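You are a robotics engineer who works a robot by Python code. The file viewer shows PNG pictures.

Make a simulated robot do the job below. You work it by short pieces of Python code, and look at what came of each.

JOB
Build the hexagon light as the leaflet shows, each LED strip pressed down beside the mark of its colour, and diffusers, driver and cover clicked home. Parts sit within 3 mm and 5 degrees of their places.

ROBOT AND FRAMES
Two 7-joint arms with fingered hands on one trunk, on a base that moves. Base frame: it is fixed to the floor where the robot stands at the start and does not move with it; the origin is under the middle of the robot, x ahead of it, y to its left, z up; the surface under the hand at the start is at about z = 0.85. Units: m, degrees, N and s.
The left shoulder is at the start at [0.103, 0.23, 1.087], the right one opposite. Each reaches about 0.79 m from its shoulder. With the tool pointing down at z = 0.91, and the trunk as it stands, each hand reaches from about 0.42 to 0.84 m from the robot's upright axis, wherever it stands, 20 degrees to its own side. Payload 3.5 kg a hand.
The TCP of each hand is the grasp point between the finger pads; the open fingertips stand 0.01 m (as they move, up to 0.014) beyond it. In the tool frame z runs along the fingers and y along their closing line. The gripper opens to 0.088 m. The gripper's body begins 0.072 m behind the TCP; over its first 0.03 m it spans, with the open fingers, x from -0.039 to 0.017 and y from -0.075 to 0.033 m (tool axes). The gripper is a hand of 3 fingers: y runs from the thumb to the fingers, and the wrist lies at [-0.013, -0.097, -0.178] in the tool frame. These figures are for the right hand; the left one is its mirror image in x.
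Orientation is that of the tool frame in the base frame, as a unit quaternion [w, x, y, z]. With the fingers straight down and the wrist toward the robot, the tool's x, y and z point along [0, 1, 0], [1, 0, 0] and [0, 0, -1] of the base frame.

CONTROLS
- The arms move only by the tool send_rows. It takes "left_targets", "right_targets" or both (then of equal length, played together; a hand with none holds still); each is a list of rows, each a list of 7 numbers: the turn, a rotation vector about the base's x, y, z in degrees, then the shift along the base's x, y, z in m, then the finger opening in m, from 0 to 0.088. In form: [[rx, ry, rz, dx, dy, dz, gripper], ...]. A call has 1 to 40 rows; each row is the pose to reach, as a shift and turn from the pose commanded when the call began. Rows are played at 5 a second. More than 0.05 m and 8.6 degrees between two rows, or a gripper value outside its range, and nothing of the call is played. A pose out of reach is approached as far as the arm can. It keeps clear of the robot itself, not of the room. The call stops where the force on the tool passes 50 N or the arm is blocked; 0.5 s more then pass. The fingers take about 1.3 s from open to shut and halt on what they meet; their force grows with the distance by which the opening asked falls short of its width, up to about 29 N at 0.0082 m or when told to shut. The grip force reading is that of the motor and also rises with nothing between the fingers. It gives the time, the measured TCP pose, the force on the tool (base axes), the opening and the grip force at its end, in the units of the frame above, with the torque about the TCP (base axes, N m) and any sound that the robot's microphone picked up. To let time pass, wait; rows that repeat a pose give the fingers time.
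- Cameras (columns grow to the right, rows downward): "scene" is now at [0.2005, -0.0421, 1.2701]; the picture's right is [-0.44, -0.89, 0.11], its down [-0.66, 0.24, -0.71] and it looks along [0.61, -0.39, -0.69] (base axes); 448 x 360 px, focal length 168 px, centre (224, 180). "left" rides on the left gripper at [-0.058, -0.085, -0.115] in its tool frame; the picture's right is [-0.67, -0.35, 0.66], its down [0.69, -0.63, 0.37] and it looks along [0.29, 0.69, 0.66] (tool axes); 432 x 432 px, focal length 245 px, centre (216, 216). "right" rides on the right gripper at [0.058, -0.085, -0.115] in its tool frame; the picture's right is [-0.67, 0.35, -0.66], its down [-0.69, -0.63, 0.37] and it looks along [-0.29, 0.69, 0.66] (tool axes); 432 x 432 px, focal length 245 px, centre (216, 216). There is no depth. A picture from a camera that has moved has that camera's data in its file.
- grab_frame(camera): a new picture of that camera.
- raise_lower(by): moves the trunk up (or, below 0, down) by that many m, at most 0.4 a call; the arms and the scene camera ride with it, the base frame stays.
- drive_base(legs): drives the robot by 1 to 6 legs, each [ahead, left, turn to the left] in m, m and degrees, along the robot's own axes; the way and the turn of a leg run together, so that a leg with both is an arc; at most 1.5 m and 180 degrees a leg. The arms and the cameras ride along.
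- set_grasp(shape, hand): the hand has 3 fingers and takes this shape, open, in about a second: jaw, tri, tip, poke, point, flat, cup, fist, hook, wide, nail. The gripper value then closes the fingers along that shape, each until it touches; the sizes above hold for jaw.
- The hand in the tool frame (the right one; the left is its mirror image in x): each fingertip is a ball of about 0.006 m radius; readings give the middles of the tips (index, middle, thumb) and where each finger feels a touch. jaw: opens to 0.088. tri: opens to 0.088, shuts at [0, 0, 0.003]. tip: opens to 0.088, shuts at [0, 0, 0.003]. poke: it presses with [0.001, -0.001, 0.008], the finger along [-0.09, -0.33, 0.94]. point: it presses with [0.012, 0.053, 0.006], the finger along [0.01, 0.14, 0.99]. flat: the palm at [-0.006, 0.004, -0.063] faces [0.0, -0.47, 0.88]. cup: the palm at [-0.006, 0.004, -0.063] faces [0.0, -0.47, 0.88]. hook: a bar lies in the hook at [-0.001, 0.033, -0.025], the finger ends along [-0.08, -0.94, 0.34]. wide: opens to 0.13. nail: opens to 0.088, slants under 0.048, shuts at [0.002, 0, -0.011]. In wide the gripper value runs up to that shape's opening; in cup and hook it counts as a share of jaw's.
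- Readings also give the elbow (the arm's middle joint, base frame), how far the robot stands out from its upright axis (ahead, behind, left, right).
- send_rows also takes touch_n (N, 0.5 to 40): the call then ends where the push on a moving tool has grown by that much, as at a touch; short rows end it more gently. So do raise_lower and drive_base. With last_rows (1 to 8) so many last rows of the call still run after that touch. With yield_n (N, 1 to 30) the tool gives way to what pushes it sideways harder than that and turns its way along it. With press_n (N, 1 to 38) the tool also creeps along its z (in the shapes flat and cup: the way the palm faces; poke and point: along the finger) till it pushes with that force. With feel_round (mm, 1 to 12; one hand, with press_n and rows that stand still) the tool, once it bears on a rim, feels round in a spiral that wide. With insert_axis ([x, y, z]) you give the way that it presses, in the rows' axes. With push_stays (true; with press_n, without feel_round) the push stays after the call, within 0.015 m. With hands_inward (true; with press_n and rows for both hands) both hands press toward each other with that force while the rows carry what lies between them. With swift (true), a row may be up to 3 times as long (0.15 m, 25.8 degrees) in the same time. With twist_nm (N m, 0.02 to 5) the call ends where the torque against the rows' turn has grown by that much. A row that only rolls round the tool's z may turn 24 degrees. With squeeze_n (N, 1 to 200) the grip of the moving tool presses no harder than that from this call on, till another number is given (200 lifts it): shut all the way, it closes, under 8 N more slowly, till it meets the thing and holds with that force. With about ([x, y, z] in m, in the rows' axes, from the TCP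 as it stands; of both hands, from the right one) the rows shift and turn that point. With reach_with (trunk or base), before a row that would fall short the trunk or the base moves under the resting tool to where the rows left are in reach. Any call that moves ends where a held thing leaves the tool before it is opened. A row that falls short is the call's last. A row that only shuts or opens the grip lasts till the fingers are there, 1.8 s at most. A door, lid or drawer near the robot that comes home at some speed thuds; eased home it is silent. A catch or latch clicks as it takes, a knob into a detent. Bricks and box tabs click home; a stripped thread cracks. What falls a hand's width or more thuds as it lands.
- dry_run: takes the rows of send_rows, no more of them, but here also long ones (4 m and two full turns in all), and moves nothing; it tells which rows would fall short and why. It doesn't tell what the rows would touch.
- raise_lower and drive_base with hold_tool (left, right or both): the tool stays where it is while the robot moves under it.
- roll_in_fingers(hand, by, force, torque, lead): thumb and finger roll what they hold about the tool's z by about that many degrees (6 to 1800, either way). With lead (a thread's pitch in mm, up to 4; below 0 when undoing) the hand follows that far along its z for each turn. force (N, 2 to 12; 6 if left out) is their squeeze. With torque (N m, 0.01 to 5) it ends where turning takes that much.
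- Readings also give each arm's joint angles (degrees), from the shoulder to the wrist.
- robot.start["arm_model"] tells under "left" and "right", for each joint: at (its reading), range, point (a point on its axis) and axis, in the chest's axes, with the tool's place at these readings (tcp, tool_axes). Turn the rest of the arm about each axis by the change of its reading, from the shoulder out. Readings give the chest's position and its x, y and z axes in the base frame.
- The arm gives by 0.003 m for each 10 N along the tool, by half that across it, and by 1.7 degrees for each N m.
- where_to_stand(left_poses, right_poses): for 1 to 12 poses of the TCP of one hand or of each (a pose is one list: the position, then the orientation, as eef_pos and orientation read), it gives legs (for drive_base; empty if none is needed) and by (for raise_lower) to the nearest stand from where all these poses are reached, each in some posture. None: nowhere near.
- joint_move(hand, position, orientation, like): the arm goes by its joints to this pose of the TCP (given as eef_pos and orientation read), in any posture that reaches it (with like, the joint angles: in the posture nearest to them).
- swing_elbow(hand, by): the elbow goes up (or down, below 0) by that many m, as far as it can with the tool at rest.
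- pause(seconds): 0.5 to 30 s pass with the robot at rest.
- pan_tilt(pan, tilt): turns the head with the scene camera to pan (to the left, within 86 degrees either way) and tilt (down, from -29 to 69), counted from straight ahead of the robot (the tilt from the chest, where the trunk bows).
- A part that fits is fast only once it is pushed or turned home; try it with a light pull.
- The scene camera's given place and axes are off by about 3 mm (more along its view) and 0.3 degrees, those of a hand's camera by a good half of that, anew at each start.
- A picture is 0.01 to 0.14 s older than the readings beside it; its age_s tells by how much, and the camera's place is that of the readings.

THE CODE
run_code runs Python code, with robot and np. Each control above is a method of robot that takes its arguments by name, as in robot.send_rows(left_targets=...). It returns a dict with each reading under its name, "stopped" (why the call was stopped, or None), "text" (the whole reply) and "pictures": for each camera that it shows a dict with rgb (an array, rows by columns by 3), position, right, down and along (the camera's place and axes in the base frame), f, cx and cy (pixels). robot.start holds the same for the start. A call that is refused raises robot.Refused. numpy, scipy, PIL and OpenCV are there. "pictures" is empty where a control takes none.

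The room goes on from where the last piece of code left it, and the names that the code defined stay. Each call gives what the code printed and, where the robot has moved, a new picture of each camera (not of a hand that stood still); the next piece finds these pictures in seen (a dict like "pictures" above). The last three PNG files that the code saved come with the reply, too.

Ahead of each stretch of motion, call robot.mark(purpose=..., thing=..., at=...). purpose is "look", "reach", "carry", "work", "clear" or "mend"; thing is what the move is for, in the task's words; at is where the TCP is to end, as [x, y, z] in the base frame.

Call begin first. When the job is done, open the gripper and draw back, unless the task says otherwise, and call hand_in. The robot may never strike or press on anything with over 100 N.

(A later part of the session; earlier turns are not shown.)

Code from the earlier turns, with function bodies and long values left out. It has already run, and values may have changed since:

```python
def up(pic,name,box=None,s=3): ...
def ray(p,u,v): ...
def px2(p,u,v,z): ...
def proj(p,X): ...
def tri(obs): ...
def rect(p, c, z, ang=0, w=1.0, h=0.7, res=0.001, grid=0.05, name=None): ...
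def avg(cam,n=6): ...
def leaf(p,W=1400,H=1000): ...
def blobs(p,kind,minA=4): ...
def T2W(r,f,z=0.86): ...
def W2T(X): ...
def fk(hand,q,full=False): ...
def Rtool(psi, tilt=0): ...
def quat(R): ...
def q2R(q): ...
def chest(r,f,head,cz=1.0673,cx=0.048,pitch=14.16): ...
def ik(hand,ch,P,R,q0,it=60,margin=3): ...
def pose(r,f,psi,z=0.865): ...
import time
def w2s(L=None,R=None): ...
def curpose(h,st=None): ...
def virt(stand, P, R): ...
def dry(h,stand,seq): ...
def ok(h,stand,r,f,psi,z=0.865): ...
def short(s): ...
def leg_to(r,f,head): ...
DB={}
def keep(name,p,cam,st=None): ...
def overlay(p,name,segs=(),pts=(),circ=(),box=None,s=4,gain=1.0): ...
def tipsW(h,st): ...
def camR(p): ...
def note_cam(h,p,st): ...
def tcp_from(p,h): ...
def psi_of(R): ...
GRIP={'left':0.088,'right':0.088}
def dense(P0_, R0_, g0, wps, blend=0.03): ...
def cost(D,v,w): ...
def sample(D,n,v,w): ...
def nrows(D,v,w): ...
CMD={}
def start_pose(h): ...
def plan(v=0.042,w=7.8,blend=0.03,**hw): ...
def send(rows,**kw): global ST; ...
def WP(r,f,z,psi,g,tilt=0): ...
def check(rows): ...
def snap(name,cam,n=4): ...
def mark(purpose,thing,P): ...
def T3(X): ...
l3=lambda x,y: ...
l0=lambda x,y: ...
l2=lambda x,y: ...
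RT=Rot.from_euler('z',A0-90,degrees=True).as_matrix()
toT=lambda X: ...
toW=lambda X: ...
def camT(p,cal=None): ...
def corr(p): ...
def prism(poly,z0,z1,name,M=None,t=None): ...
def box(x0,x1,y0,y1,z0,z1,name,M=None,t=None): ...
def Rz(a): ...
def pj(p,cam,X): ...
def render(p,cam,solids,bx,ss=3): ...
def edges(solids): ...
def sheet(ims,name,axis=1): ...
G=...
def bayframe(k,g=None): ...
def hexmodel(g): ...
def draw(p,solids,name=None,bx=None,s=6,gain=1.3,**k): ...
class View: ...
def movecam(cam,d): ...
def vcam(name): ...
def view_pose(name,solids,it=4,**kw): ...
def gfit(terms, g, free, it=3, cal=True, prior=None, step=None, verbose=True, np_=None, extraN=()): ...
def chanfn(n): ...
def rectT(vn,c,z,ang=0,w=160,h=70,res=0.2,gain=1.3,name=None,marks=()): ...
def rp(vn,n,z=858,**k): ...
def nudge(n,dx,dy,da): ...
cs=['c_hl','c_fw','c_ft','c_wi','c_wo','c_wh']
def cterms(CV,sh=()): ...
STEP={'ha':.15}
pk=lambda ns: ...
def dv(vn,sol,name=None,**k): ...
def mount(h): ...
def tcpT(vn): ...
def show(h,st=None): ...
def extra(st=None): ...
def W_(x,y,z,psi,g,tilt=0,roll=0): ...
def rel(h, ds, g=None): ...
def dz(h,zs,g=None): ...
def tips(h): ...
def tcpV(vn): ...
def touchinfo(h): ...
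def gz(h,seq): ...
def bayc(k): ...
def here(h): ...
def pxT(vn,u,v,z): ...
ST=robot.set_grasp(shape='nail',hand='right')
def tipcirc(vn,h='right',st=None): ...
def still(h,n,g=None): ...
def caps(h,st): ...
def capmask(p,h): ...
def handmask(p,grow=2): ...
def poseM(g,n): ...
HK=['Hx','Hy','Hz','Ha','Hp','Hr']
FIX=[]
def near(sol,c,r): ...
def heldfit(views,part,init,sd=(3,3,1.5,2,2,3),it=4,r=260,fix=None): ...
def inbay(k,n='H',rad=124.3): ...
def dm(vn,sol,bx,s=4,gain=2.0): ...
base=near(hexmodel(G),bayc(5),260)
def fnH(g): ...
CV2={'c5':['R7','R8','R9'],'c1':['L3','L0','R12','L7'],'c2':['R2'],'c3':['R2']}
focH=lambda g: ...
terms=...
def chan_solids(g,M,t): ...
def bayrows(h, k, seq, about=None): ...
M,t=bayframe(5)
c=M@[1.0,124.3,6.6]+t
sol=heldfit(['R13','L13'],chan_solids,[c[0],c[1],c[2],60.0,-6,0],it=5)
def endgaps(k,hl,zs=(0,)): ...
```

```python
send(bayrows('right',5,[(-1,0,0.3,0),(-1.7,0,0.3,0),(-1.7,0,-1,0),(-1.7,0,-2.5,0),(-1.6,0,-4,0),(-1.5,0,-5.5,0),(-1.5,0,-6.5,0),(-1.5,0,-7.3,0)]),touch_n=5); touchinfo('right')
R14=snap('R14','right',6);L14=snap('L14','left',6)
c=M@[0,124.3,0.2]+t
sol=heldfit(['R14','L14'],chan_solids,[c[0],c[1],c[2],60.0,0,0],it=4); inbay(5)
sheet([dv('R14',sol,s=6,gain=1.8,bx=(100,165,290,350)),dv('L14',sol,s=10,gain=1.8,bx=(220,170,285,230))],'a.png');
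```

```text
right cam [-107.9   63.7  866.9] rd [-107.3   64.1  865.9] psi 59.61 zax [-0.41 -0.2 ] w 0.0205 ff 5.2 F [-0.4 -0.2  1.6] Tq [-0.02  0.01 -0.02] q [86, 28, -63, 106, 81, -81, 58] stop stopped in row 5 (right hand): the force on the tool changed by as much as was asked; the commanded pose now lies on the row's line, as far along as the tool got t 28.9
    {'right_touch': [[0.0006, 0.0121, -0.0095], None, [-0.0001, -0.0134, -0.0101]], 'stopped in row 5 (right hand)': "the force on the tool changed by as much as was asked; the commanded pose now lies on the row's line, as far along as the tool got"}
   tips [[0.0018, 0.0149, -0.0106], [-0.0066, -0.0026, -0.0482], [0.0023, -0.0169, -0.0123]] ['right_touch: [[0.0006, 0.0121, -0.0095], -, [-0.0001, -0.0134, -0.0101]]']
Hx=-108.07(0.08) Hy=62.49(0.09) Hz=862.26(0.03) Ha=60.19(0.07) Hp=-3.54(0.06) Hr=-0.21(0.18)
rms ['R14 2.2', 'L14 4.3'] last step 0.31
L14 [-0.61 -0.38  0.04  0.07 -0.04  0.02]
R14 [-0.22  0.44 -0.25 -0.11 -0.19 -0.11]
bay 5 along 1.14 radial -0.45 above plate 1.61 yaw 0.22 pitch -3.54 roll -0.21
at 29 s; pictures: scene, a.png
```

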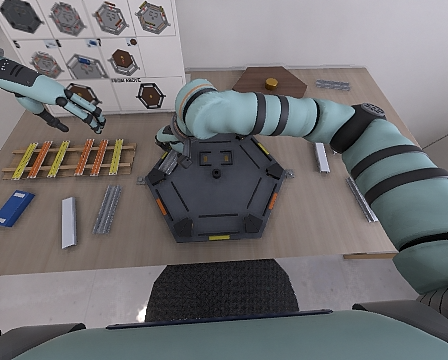

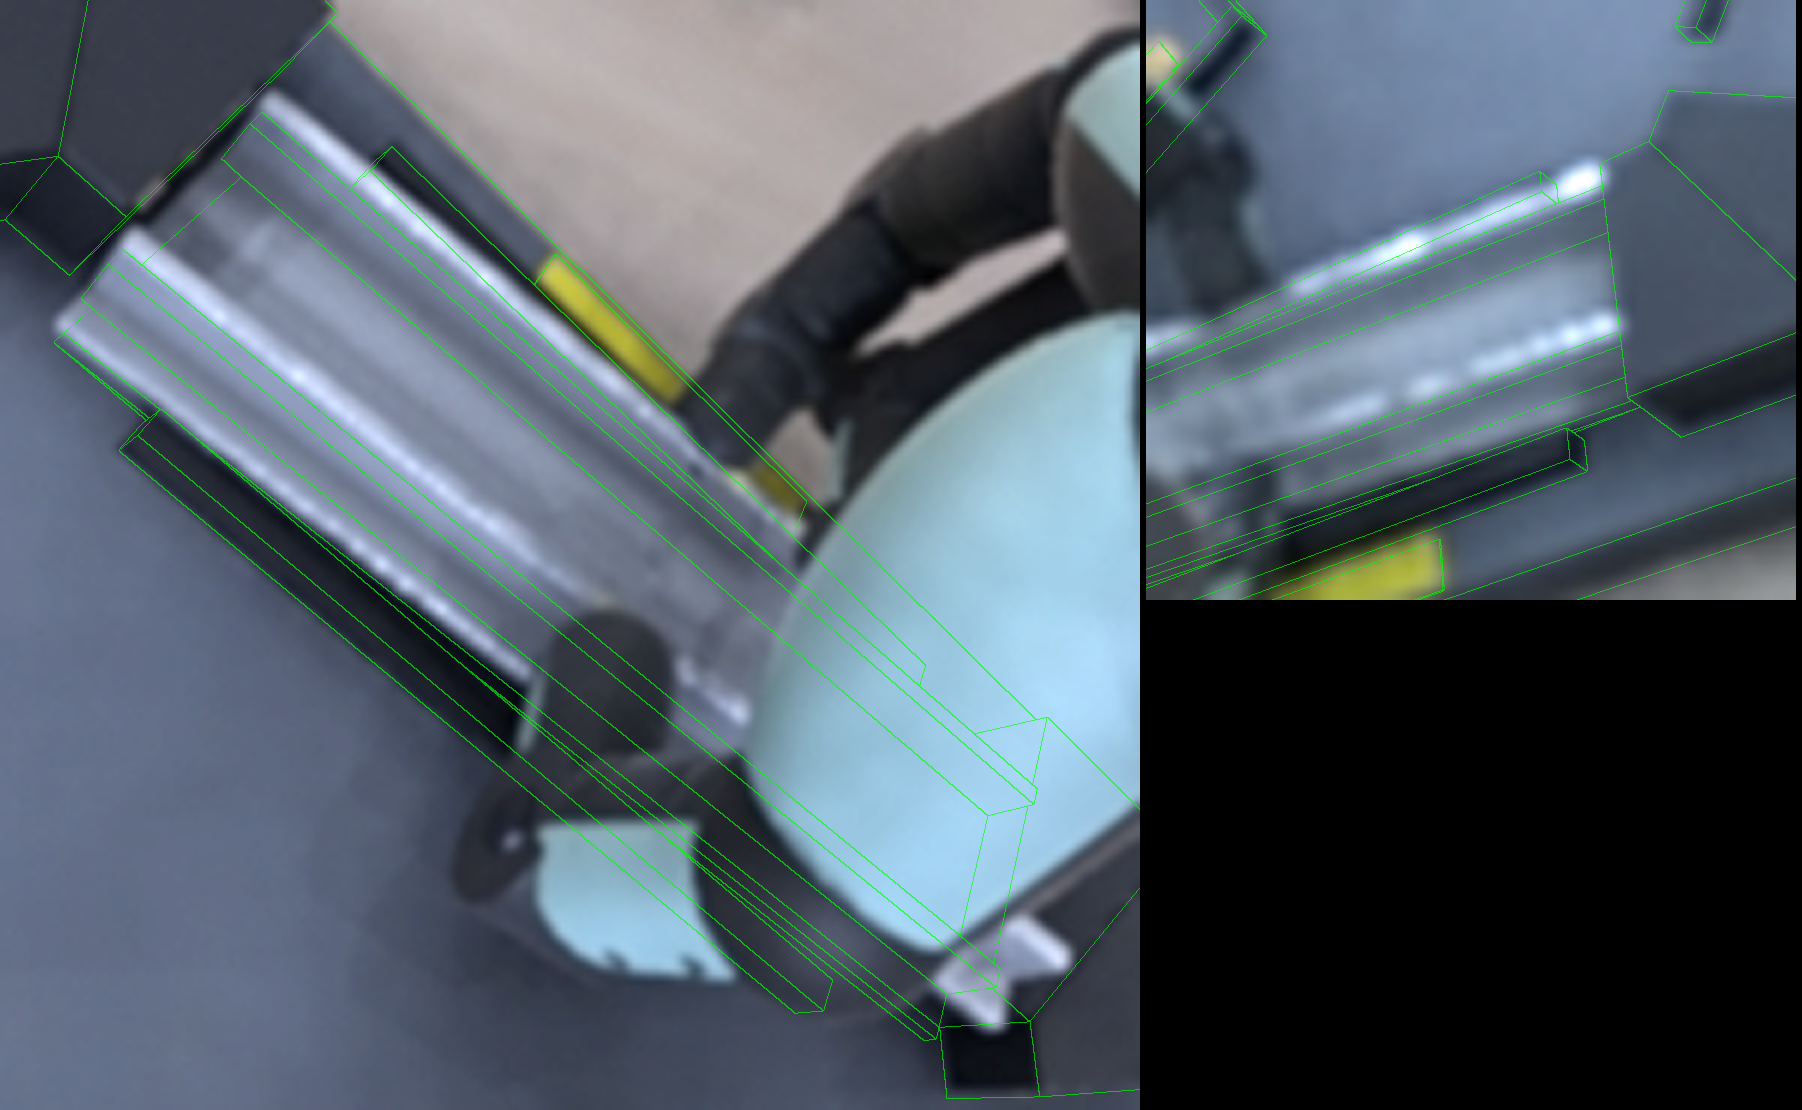

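```python
c=M@[0.9,124.3,7.2]+t
sol=heldfit(['R14','L14'],chan_solids,[c[0],c[1],c[2],60.0,-7,0],it=4); inbay(5); endgaps(5,G['c_hl'],(0,8.9))
send(bayrows('right',5,[(-0.8,0,0.3,0),(-1.6,0,0.3,0),(-1.8,0,0.0,0),(-1.8,0,-1,0),(-1.6,0,-2.5,0),(-1.4,0,-4,0),(-1.2,0,-5.5,0),(-1.1,0,-6.7,0),(-1.1,0,-7.5,0)]),touch_n=7); touchinfo('right')
R15=snap('R15','right',6);L15=snap('L15','left',6)
sheet([dv('R15',sol,s=6,gain=1.8,bx=(100,165,290,350),plain=True),dv('L15',sol,s=10,gain=1.8,bx=(220,170,285,230),plain=True)],'a.png');
```

```text
Hx=-108.49(0.04) Hy=62.58(0.05) Hz=868.12(0.05) Ha=59.95(0.06) Hp=-7.19(0.09) Hr=0.79(0.11)
rms ['R14 2.1', 'L14 4.3'] last step 0.09
L14 [-0.67 -0.14 -0.01  0.1  -0.05  0.04]
R14 [-0.3   0.58 -0.37 -0.11 -0.2  -0.1 ]
bay 5 along 1.00 radial -0.03 above plate 7.47 yaw -0.02 pitch -7.19 roll 0.79
   ends (along,radial,height): [[-55.58, -0.01, 0.32], [57.58, -0.05, 14.61]]
   ends (along,radial,height): [[-56.7, -0.13, 9.15], [56.47, -0.18, 23.44]]
right cam [-110.5   62.4  861.2] rd [-110.4   63.1  860.1] psi 59.77 zax [-0.7  -0.17] w 0.0195 ff 5.3 F [-0.   2.   5.8] Tq [0.01 0.11 0.05] q [86, 28, -63, 107, 80, -81, 58] stop None t 30.9
    {'right_touch': [[0.001, 0.0147, -0.0077], None, [0.0008, -0.0128, -0.0098]]}
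   tips [[0.0031, 0.0158, -0.0111], [-0.0066, -0.0026, -0.0482], [0.0011, -0.0177, -0.0107]] ['right_touch: [[0.001, 0.0147, -0.0077], -, [0.0008, -0.0128, -0.0098]]']
at 31 s; pictures: scene, right, a.png
```

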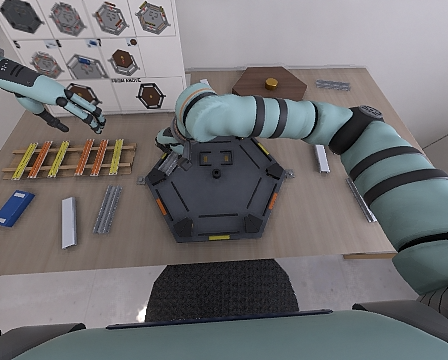

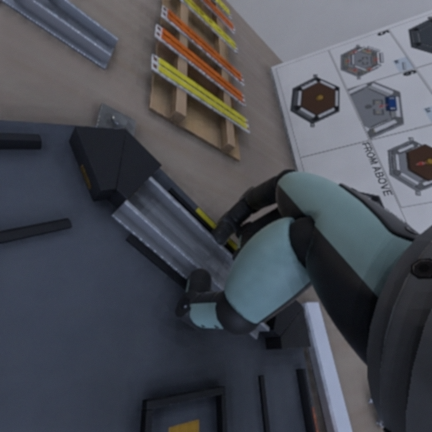

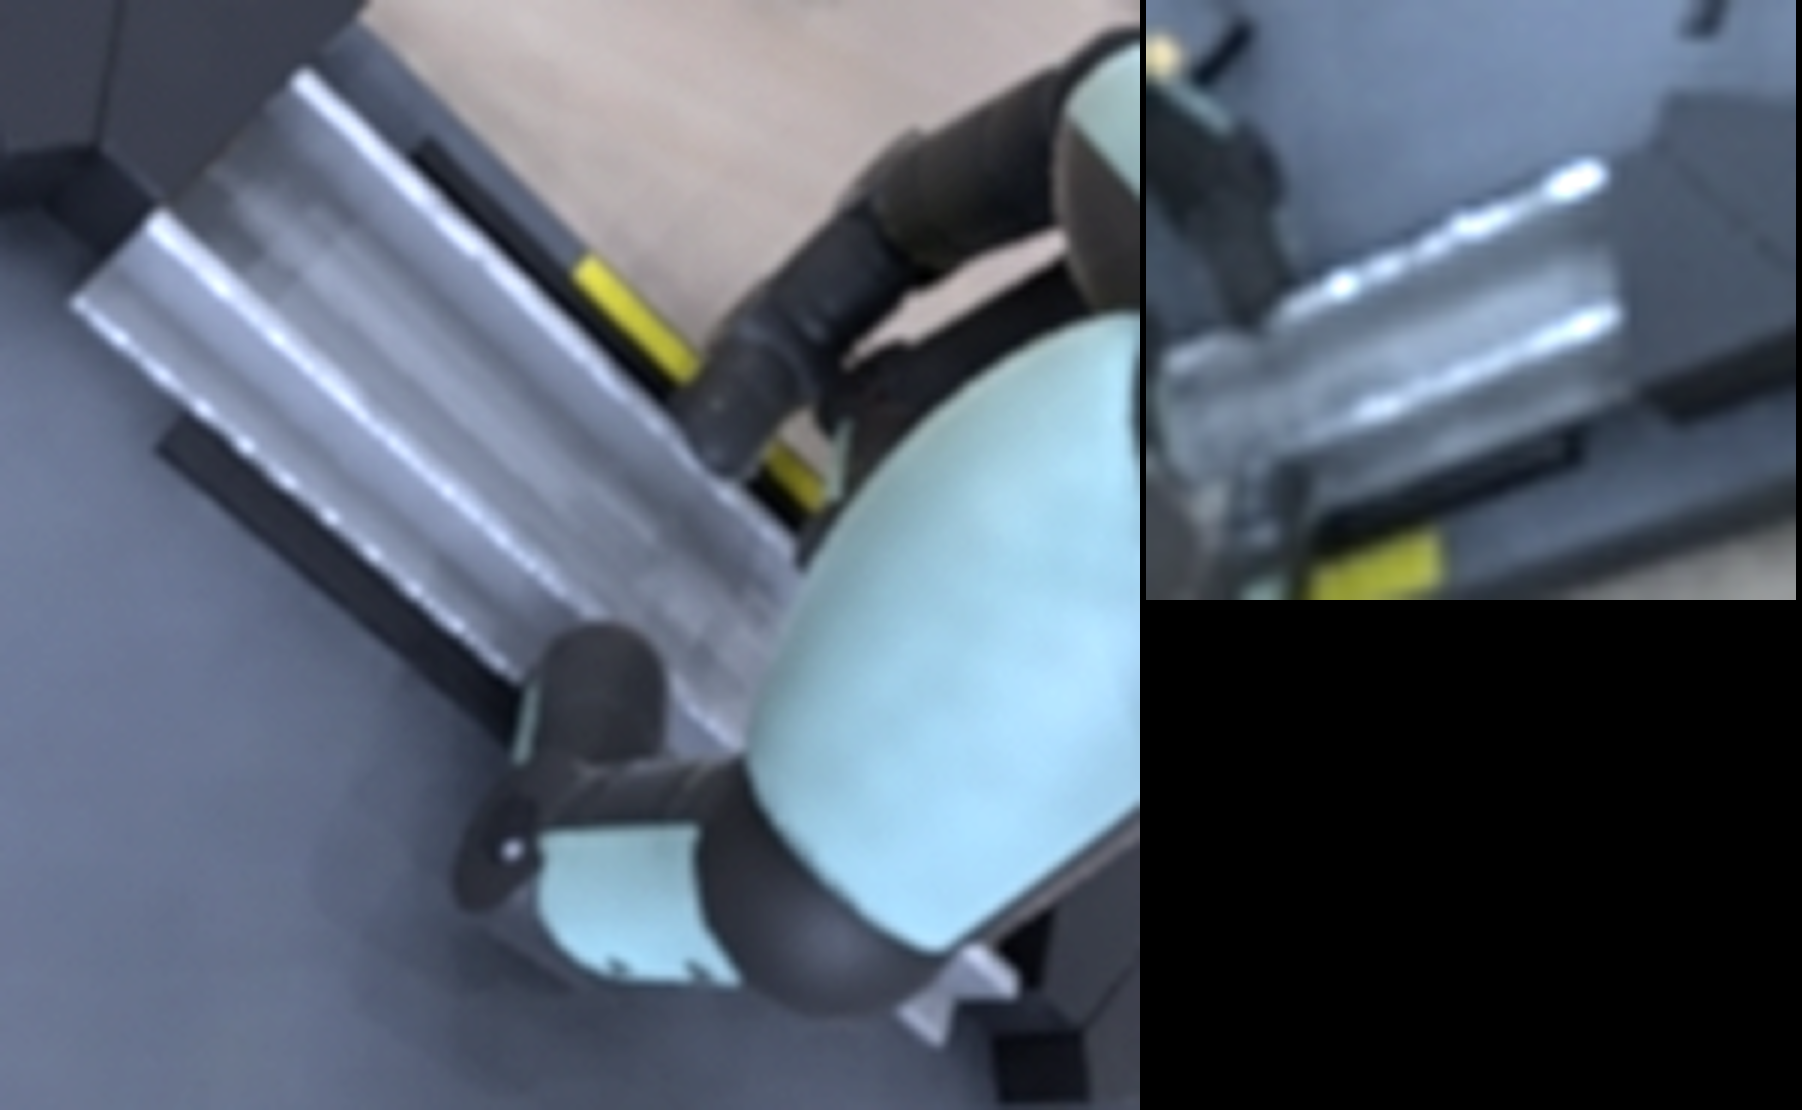

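```python
c=M@[-0.5,124.3,1.5]+t
sol=heldfit(['R15','L15'],chan_solids,[c[0],c[1],c[2],60.0,0,0],it=6); inbay(5); endgaps(5,G['c_hl'],(0,8.9))
sheet([dv('R15',sol,s=6,gain=1.8,bx=(100,165,290,350)),dv('L15',sol,s=10,gain=1.8,bx=(220,170,285,230))],'a.png');
print(tcpV('R15'),tcpV('R14'),tcpV('R12'))
```

```text
Hx=-108.41(0.04) Hy=59.72(0.04) Hz=861.87(0.05) Ha=60.15(0.04) Hp=-0.27(0.06) Hr=-4.59(0.16)
rms ['R15 2.1', 'L15 4.2'] last step 0.46
L15 [-0.72 -0.35 -0.2   0.07 -0.05  0.05]
R15 [-0.27  0.66 -0.75 -0.16 -0.1  -0.17]
bay 5 along -1.44 radial -1.54 above plate 1.22 yaw 0.18 pitch -0.27 roll -4.59
   ends (along,radial,height): [[-58.47, -1.71, 0.95], [55.59, -1.36, 1.49]]
   ends (along,radial,height): [[-58.51, -1.0, 9.83], [55.55, -0.65, 10.36]]
(array([-109.1331,   61.8775,  861.0269]), array([[-0.5029, -0.8643, -0.008 ],
       [-0.8643,  0.503 , -0.0034],
       [ 0.007 ,  0.0052, -1.    ]])) (array([-106.938 ,   63.1013,  866.375 ]), array([[-0.505 , -0.8631, -0.0039],
       [-0.8631,  0.505 , -0.0059],
       [ 0.0071,  0.0004, -1.    ]])) (array([-108.8107,   63.7588,  875.3097]), array([[-0.5047, -0.8633, -0.0057],
       [-0.8633,  0.5047, -0.0036],
       [ 0.006 ,  0.0031, -1.    ]]))
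at 31 s; pictures: a.png
```

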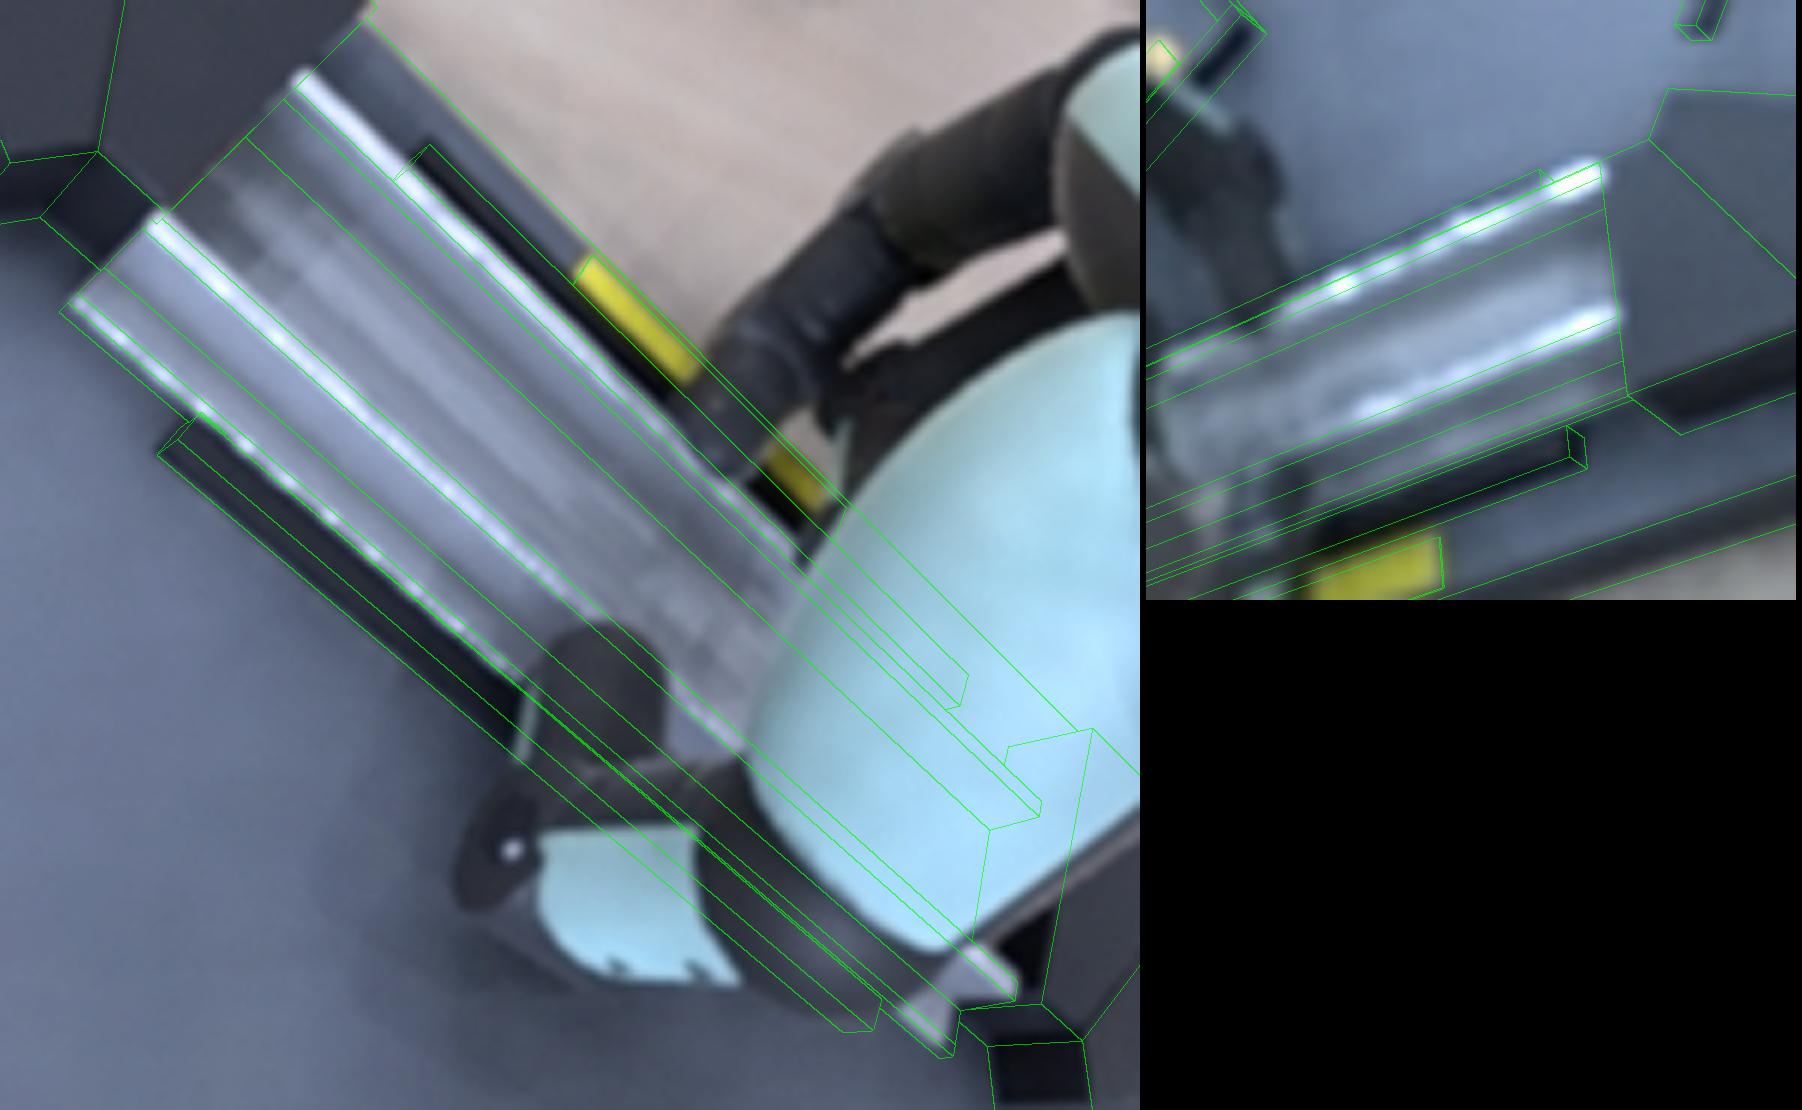

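```python
def multifit(views,part,inits,sd=(3,3,3,2,4,6),it=5,fix=None,r=140,pad=4,show_=5):
    # cameras fixed (as fitted on the frame); part's pose from several starts
    c0=np.array(inits[0][:3]); base=near(hexmodel(G)+(FIX if fix is None else fix),c0,r)
    g=dict(G); g.update(zip(HK,inits[0])); foc=part(g,*poseM(g,'H'))
    Vs=[]
    for vn in views:
        cam=vcam(vn); v=View(DB[vn],base+foc,cam=cam,focus=foc,pad=pad+2)
        if v.ok: Vs.append((vn,cam,v))
    res=[]; sd=np.array(sd,float); sc0={}
    for x0 in inits:
        x=np.array(x0,float); mu=np.array(inits[0],float)
        for i in range(it+1):
            Hh=np.diag(1/sd**2); b=(mu-x)/sd**2; cst=0
            for vn,cam,v in Vs:
                def build(dd):
                    e=x.copy()
                    for k in dd: e[k]+=dd[k]
                    gg=dict(G); gg.update(zip(HK,e)); return cam,base+part(gg,*poseM(gg,'H'))
                if i<it:
                    u=0.4*np.linalg.norm(c0-cam[0])/DB[vn]['f']
                    A,gv=v.normal(build,range(6),[u,u,u,u*1.2,u*1.5,u*5]); Hh=Hh+A; b=b+gv
                else:
                    lab,K=render(v.p,*build({}),v.bx,v.ss); v.colours(lab,K); cst+=np.log1p((v.r**2).sum(1)/15**2).sum()
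            if i<it: x=x+1.3*np.linalg.solve(Hh,b)
        res.append((cst,x))
    res.sort(key=lambda a:a[0])
    G.update(zip(HK,res[0][1])); return res,base+part(G,*poseM(G,'H'))
def bayinit(k,al,ra,h,yaw=0,p=0,r=0,flip=None):
    M,t=bayframe(k); c=M@[al,124.3+ra,h]+t; return [c[0],c[1],c[2],G['ha']-60*k+yaw,p,r]
def bayres(k,res,n=6):
    M,t=bayframe(k)
    for cst,x in res[:n]: print('  cost %.0f'%cst,'along/radial/height',(M.T@(x[:3]-t)-[0,124.3,0]).round(2),'yaw %.2f pitch %.2f roll %.2f'%((x[3]-(G['ha']-60*k)+90)%180-90,x[4],x[5]))
t0=time.time()
res,sol=multifit(['R15','L15'],chan_solids,[bayinit(5,-1.3,ra,h,0,0,r) for ra,h,r in ((-1.5,2,-7),(0,0,0),(-1.5,4,0),(0,3,0),(1,2,7),(-0.5,3,-5))]); bayres(5,res); print(time.time()-t0)
sheet([dv('R15',sol,s=6,gain=1.8,bx=(100,165,290,350)),dv('L15',sol,s=10,gain=1.8,bx=(220,170,285,230))],'a.png');
```

```text
cost 2666 along/radial/height [-1.15  0.74  1.38] yaw -0.26 pitch -0.90 roll 3.54
  cost 2744 along/radial/height [-1.37  0.06  1.97] yaw 0.07 pitch -0.32 roll 2.83
  cost 2752 along/radial/height [-1.4  -0.    2.05] yaw 0.16 pitch -0.21 roll 2.53
  cost 2771 along/radial/height [-1.42 -0.08  2.15] yaw 0.18 pitch -0.18 roll 2.29
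  cost 2791 along/radial/height [-1.45 -0.13  2.18] yaw 0.17 pitch -0.16 roll 1.93
  cost 3007 along/radial/height [-1.64 -1.03  3.01] yaw 0.72 pitch 0.58 roll 1.69
34.824440240859985
at 31 s; pictures: a.png
```

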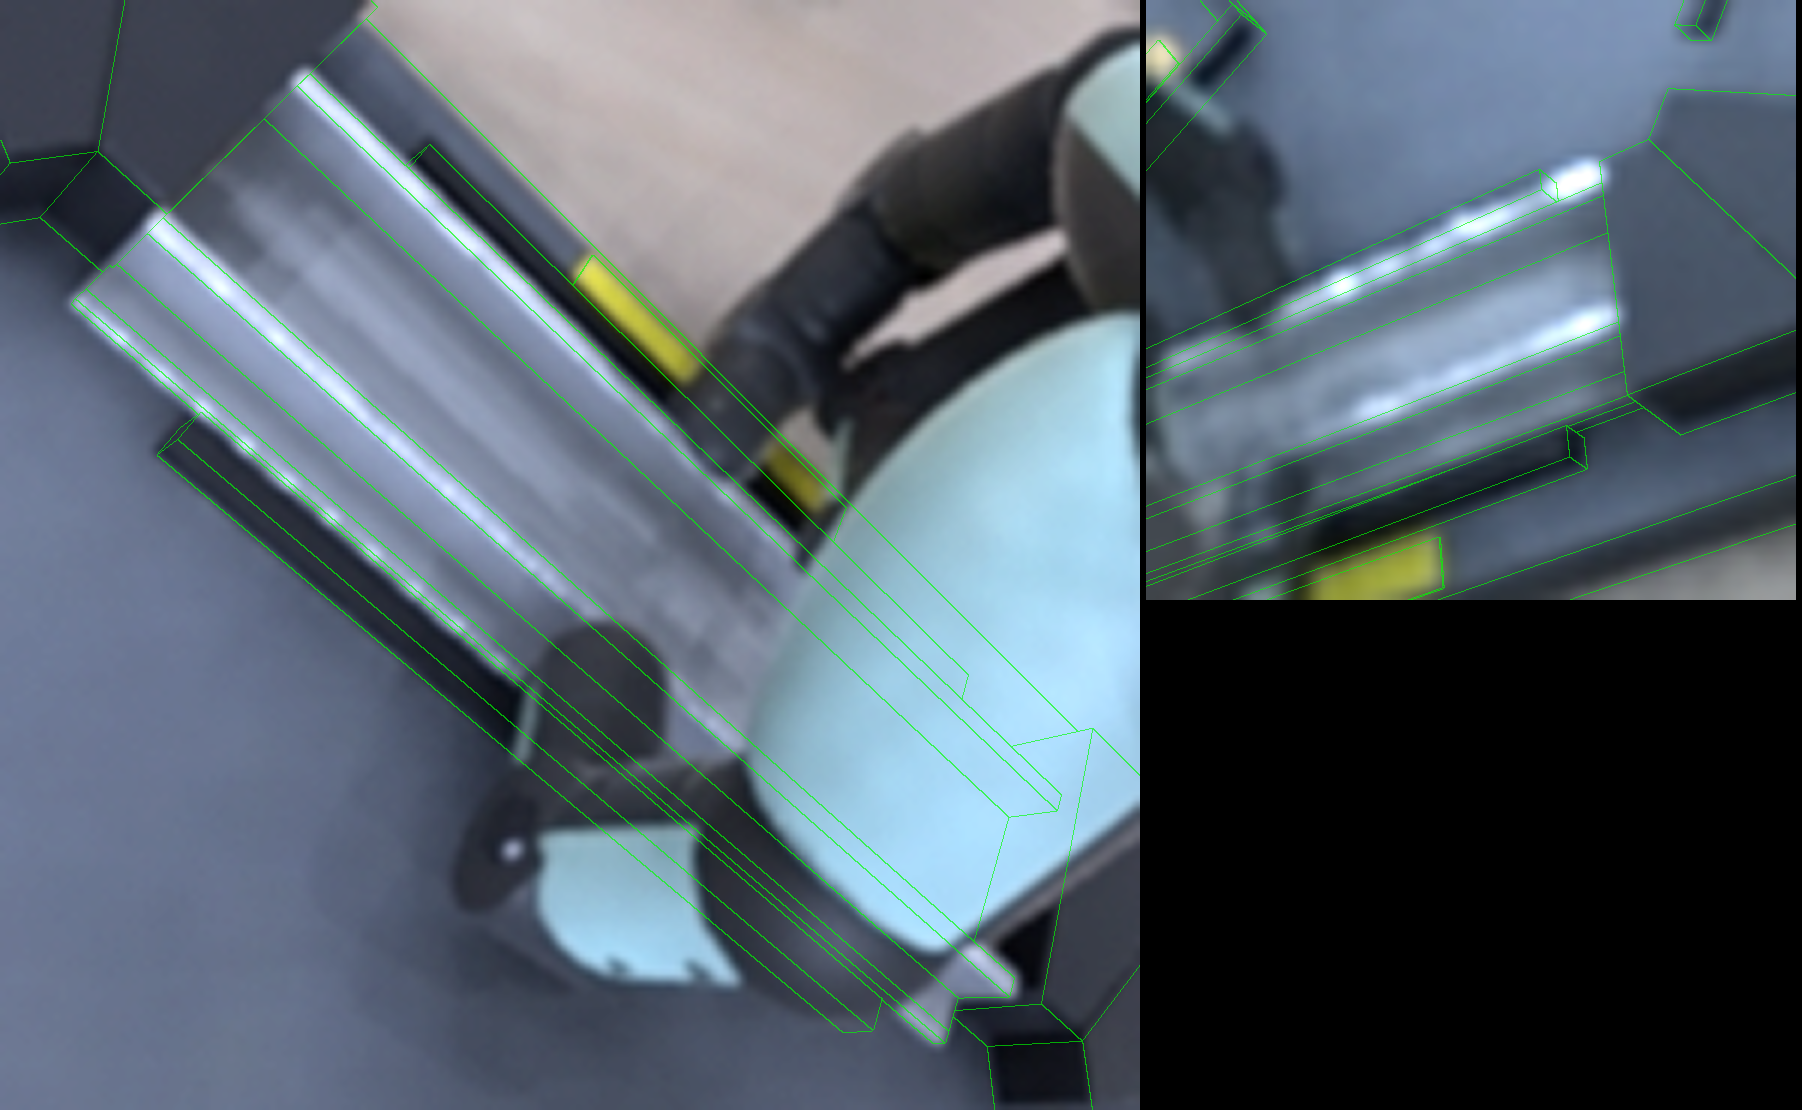

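```python
P,a=here('right')
mark('clear','channel',toW([P[0],P[1],890]))
send(gz('right',[(1.2,0.0),(1.4,0.026),(1.6,0.031),(6,0.033),(16,0.036),(26,0.040),(30,0.042)])); touchinfo('right')
R16=snap('R16','right',6);L16=snap('L16','left',6)
sol=heldfit(['R16','L16'],chan_solids,bayinit(5,-1,0.5,0),sd=(3,3,1,2,1,2),it=4); inbay(5)
sheet([dv('R16',sol,s=6,gain=1.8,bx=(70,185,260,380)),dv('L16',sol,s=8,gain=1.8,bx=(195,170,285,240))],'a.png');
```

```text
right cam [-108.8   62.   887.2] rd [-108.5   61.4  887.6] psi 59.63 zax [-0.45 -0.26] w 0.0425 ff 0.1 F [ 0.3  0.  -0.1] Tq [-0.01  0.02 -0.02] q [89, 28, -62, 107, 84, -83, 60] stop None t 33.1
   tips [[-0.0001, 0.0267, -0.0108], [-0.007, -0.0027, -0.0403], [-0.0001, -0.0288, -0.0106]] []
Hx=-109.75(0.07) Hy=60.75(0.07) Hz=861.41(0.08) Ha=-299.90(0.07) Hp=0.07(0.11) Hr=1.01(0.14)
rms ['R16 2.0', 'L16 4.4'] last step 0.26
L16 [-0.61 -0.41 -0.34  0.05 -0.07  0.03]
R16 [-0.09  0.22 -0.93 -0.03 -0.02 -0.07]
bay 5 along -1.21 radial 0.14 above plate 0.76 yaw 0.13 pitch 0.07 roll 1.01
at 33 s; pictures: scene, right, a.png
```

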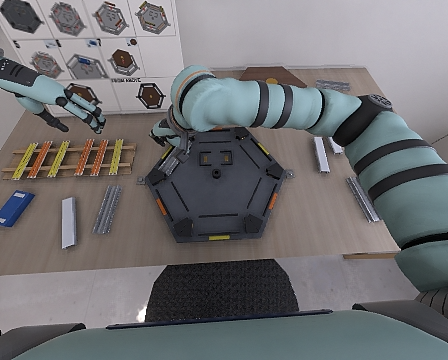

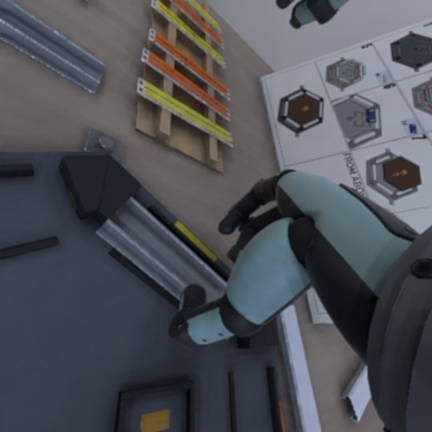

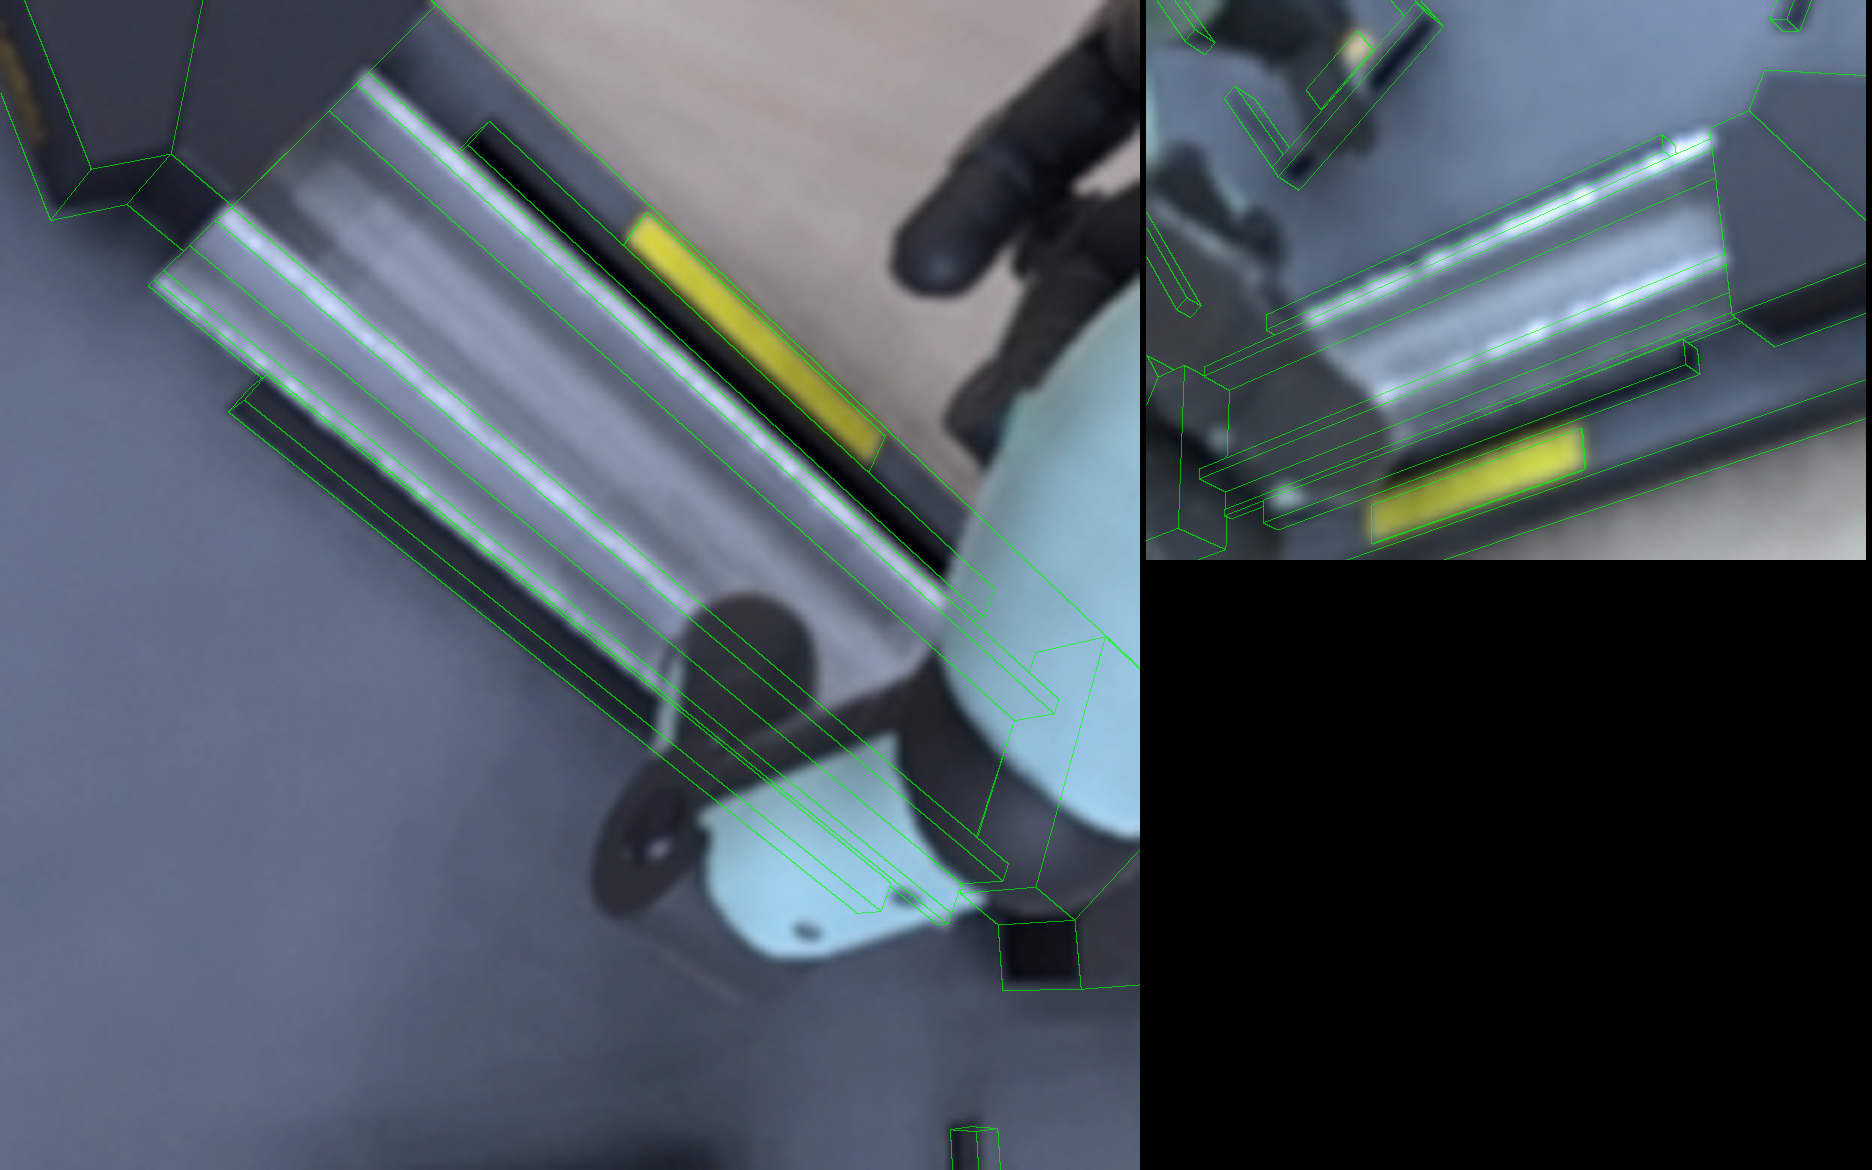

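```python
def seated(k,n):
    def f(g):
        M,t=bayframe(k,g); return chan_solids(g,M@Rz(g[n+'a']),M@[g[n+'x'],124.3+g[n+'y'],0]+t)
    return f
G.update(b5x=-1.2,b5y=0.1,b5a=0.1); STEP.update({'b%da'%k:.25 for k in range(6)})
base=near(hexmodel(G),bayc(5),150); f5=seated(5,'b5')
G['c_wh']=9.5;G['c_ft']=2.4
gfit([(v,lambda g:base+f5(g),pk(['b5'])+['c_wh','c_ft','c_fw'],dict(pad=4)) for v in ('R16','L16')],G,pk(['b5'])+['c_wh','c_ft','c_fw'],it=3,cal=False,step=STEP,verbose=2)
BAYS={5:True}
def rebuild():
    global FIX
    FIX=[]
    for k in BAYS: FIX+=seated(k,'b%d'%k)(G)
rebuild()
MID={'right':np.array([1.2,-0.8,0]),'left':np.array([-1.2,-0.8,0])}
def over(h,x,y,z,psi,g,**k):
    o=RT.T@Rtool(psi)@MID[h]; return W_(x-o[0],y-o[1],z,psi,g,**k)
P,a=here('right'); x,y,a6=G['c6x'],G['c6y'],G['c6a']
rows=plan(right=[W_(P[0]+30,P[1]+15,916,a-4,0.042),over('right',x,y,916,a6,0.030),over('right',x,y,866,a6,0.029)],blend=0.03)
o=check(rows)
if 'every row' in o['text']:
    mark('reach','channel',toW([x,y,847]))
    send(rows); touchinfo('right')
    R17=snap('R17','right',6)
    dv('R17',chanfn('c6')(G),'a.png',s=5);
```

```text
b5x=-1.18(0.10) b5y=0.13(0.05) b5a=0.10(0.03) c_wh=9.21(0.07) c_ft=3.59(0.07) c_fw=17.94(0.04)
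rms ['R16 2.0', 'L16 5.3'] last step 0.17
L16 [-0.78 -0.33 -0.61  0.06 -0.04 -0.04]
R16 [ 0.09  0.18 -1.02 -0.09 -0.09 -0.07]
17 rows; every row is in reach
right cam [431.1 343.4 865.3] rd [429.8 344.6 864.7] psi -12.36 zax [ 0.29 -0.23] w 0.0294 ff 0.0 F [-0.4  0.2 -0.4] Tq [0.04 0.01 0.  ] q [80, 57, -50, 47, 84, -68, 38] stop None t 37.5
   tips [[0.001, 0.0203, -0.0111], [-0.0078, -0.0033, -0.0389], [0.0016, -0.0215, -0.0112]] []
at 38 s; pictures: scene, right, a.png
```

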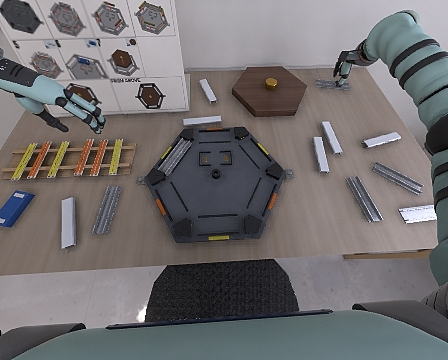

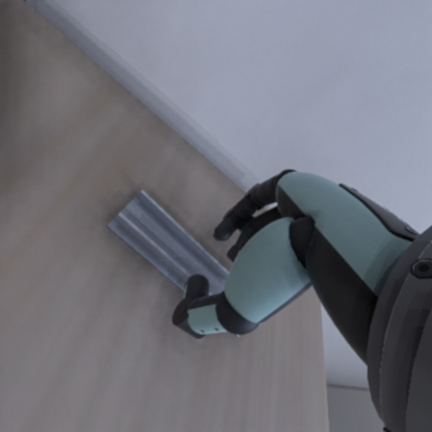

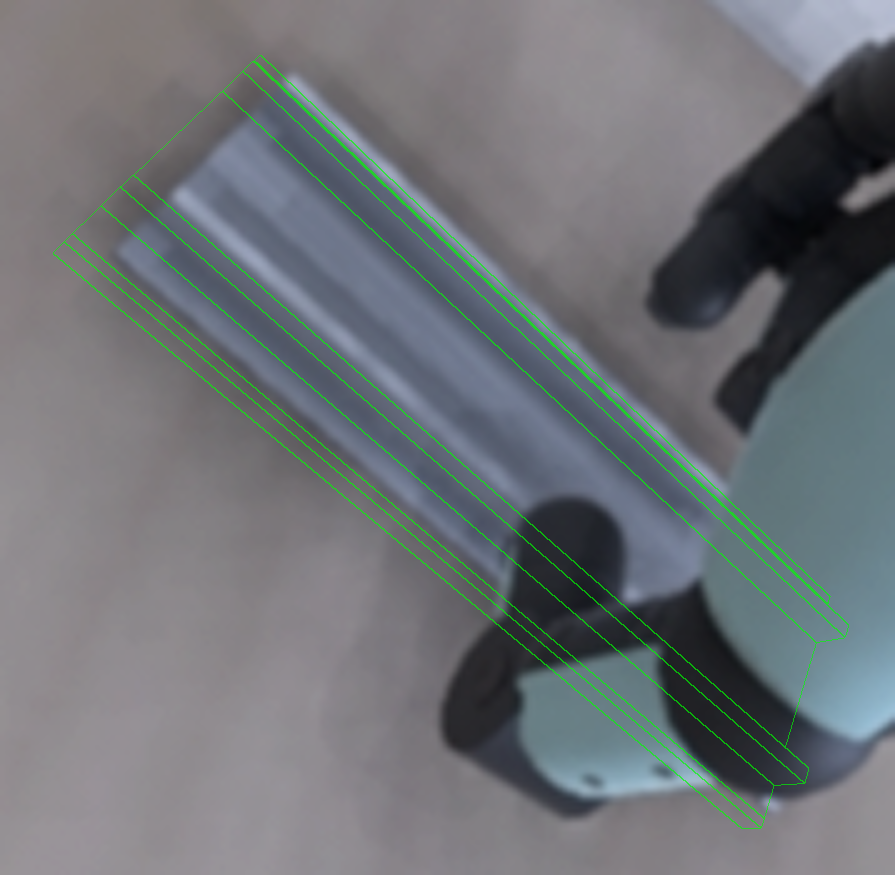

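```python
G.update(c_fw=17.0,c_ft=2.2,c_wh=9.3); rebuild()
def flatfit(views,part,x,y,a,z=None,rx=9,ry=6,ra=3,fix=(),it=4,pad=4):
    z=G['zt'] if z is None else z; fix=list(fix)
    mk=lambda e: part(G,Rz(e[2]),np.array([e[0],e[1],z]))
    e=np.array([x,y,a],float)
    def mkV(e,pad,ss): 
        out=[]
        for vn in views:
            cam=vcam(vn); v=View(DB[vn],fix+mk(e),cam=cam,focus=mk(e),pad=pad,ss=ss)
            if v.ok: out.append((cam,v))
        return out
    if rx>0:
        Vs=mkV(e,16,2)
        def cst(e):
            c=0
            for cam,v in Vs:
                lab,K=render(v.p,cam,fix+mk(e),v.bx,v.ss); v.colours(lab,K); c+=np.log1p((v.r**2).sum(1)/20**2).sum()
            return c
        for ax,rg,stp in ((1,ry,1.),(2,ra,1.),(0,rx,1.),(1,2,.7)):
            cand=[e+(np.r_[(Rz(e[2])[:2,ax])*d,0] if ax<2 else np.array([0,0,d])) for d in np.arange(-rg,rg+.01,stp)]
            e=cand[int(np.argmin([cst(c) for c in cand]))]
    Vs=mkV(e,pad+1,3)
    for i in range(it):
        Hh=np.eye(3)*0.01;b=np.zeros(3)
        for cam,v in Vs:
            def build(dd):
                q=e.copy()
                for k in dd: q[k]+=dd[k]
                return cam,fix+mk(q)
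            u=0.4*np.linalg.norm(np.r_[e[:2],z]-cam[0])/v.p['f']; A,gv=v.normal(build,range(3),[u,u,u*1.2]); Hh+=A;b+=gv
        d=np.linalg.solve(Hh,b); e=e+1.2*d
    print('fit',e.round(2),'last',d.round(2),'rms',[round(float(v.rms),1) for _,v in Vs]); return e,mk(e)
def relgo(h,vn,x,y,z,psi,g,v=0.008,via=None,mid=True):
    # rows from the pose that picture vn was taken at
    P,R=tcpV(vn); CMD[h]=(toW(P),RT@R)
    f=over if mid else (lambda h,*a:W_(*a))
    wps=([f(h,x,y,via,psi,g)] if via else [])+[f(h,x,y,z,psi,g)]
    try: return plan(v=v,blend=0.004,**{h:wps})
    finally: CMD.pop(h)
e,sol=flatfit(['R17'],chan_solids,G['c6x']+4,G['c6y']+1,G['c6a']); G['c6x'],G['c6y'],G['c6a']=e
dv('R17',sol,'a.png',s=5); print(tcpV('R17')[0])
```

```text
fit [432.09 345.03 -12.45] last [ 0.04 -0.01 -0.01] rms [4.6]
[431.0688 343.3833 865.3102]
at 38 s; pictures: a.png
```

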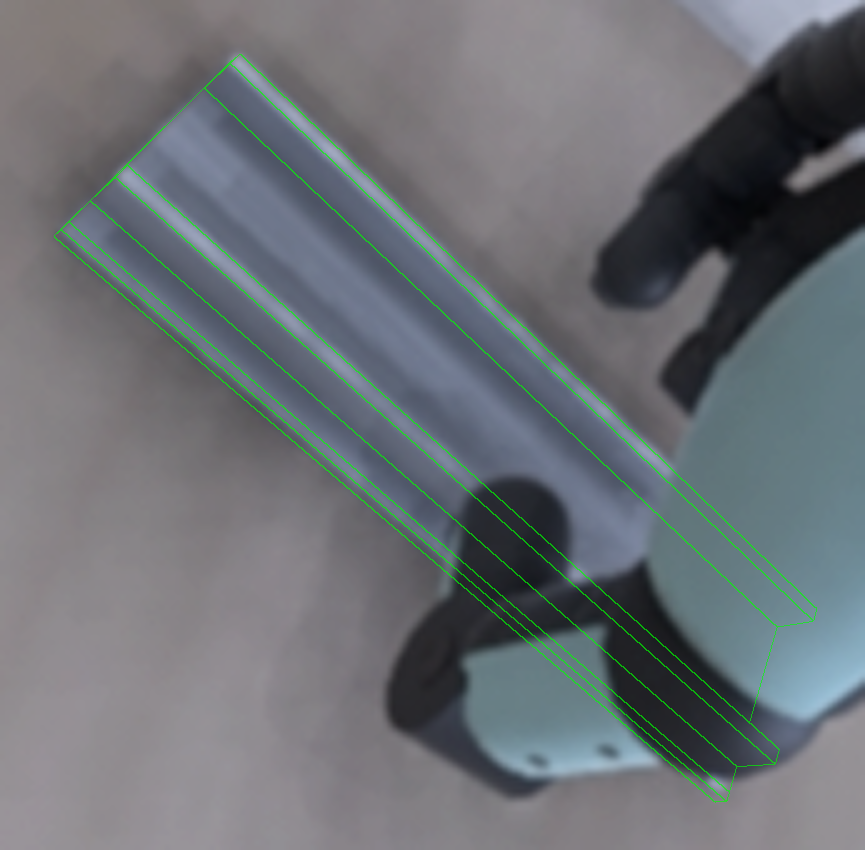

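```python
def grab_chan(h,vn,e,psi,g=0.029,z=848.3):
    send(relgo(h,vn,e[0],e[1],z,psi,g,v=0.006,via=860))
    send(gz(h,[(0,g)]*3+[(0,0.0)]),press_n=3,squeeze_n=5)
    print('   tips',ST[h+'_fingertips'])
grab_chan('right','R17',e,e[2])
R18=snap('R18','right',6)
dv('R18',sol,'a.png',s=5);
```

```text
right cam [430.9 346.4 847.7] rd [430.3 346.9 848.4] psi -12.25 zax [-0.17  0.2 ] w 0.0294 ff 0.1 F [ 0.2 -0.6  0.4] Tq [-0.01 -0.   -0.02] q [78, 56, -50, 45, 83, -65, 36] stop None t 38.8
right cam [432.1 345.4 846.5] rd [431.1 346.2 845.8] psi -12.29 zax [-0.28  0.21] w 0.0229 ff 5.0 F [0.2 1.3 1.7] Tq [-0.01 -0.    0.01] q [78, 56, -50, 45, 83, -65, 36] stop None t 40.5
    {'left_mean force': [0.1, -0.02, -0.03], 'right_mean force': [0.06, -0.57, 1.59], 'right_touch': [[0.0035, 0.0118, -0.0086], None, [0.0017, -0.0145, -0.0113]]}
   tips [[0.0019, 0.0164, -0.0101], [-0.007, -0.0037, -0.0439], [0.0028, -0.0178, -0.0124]]
at 40 s; pictures: scene, right, a.png
```

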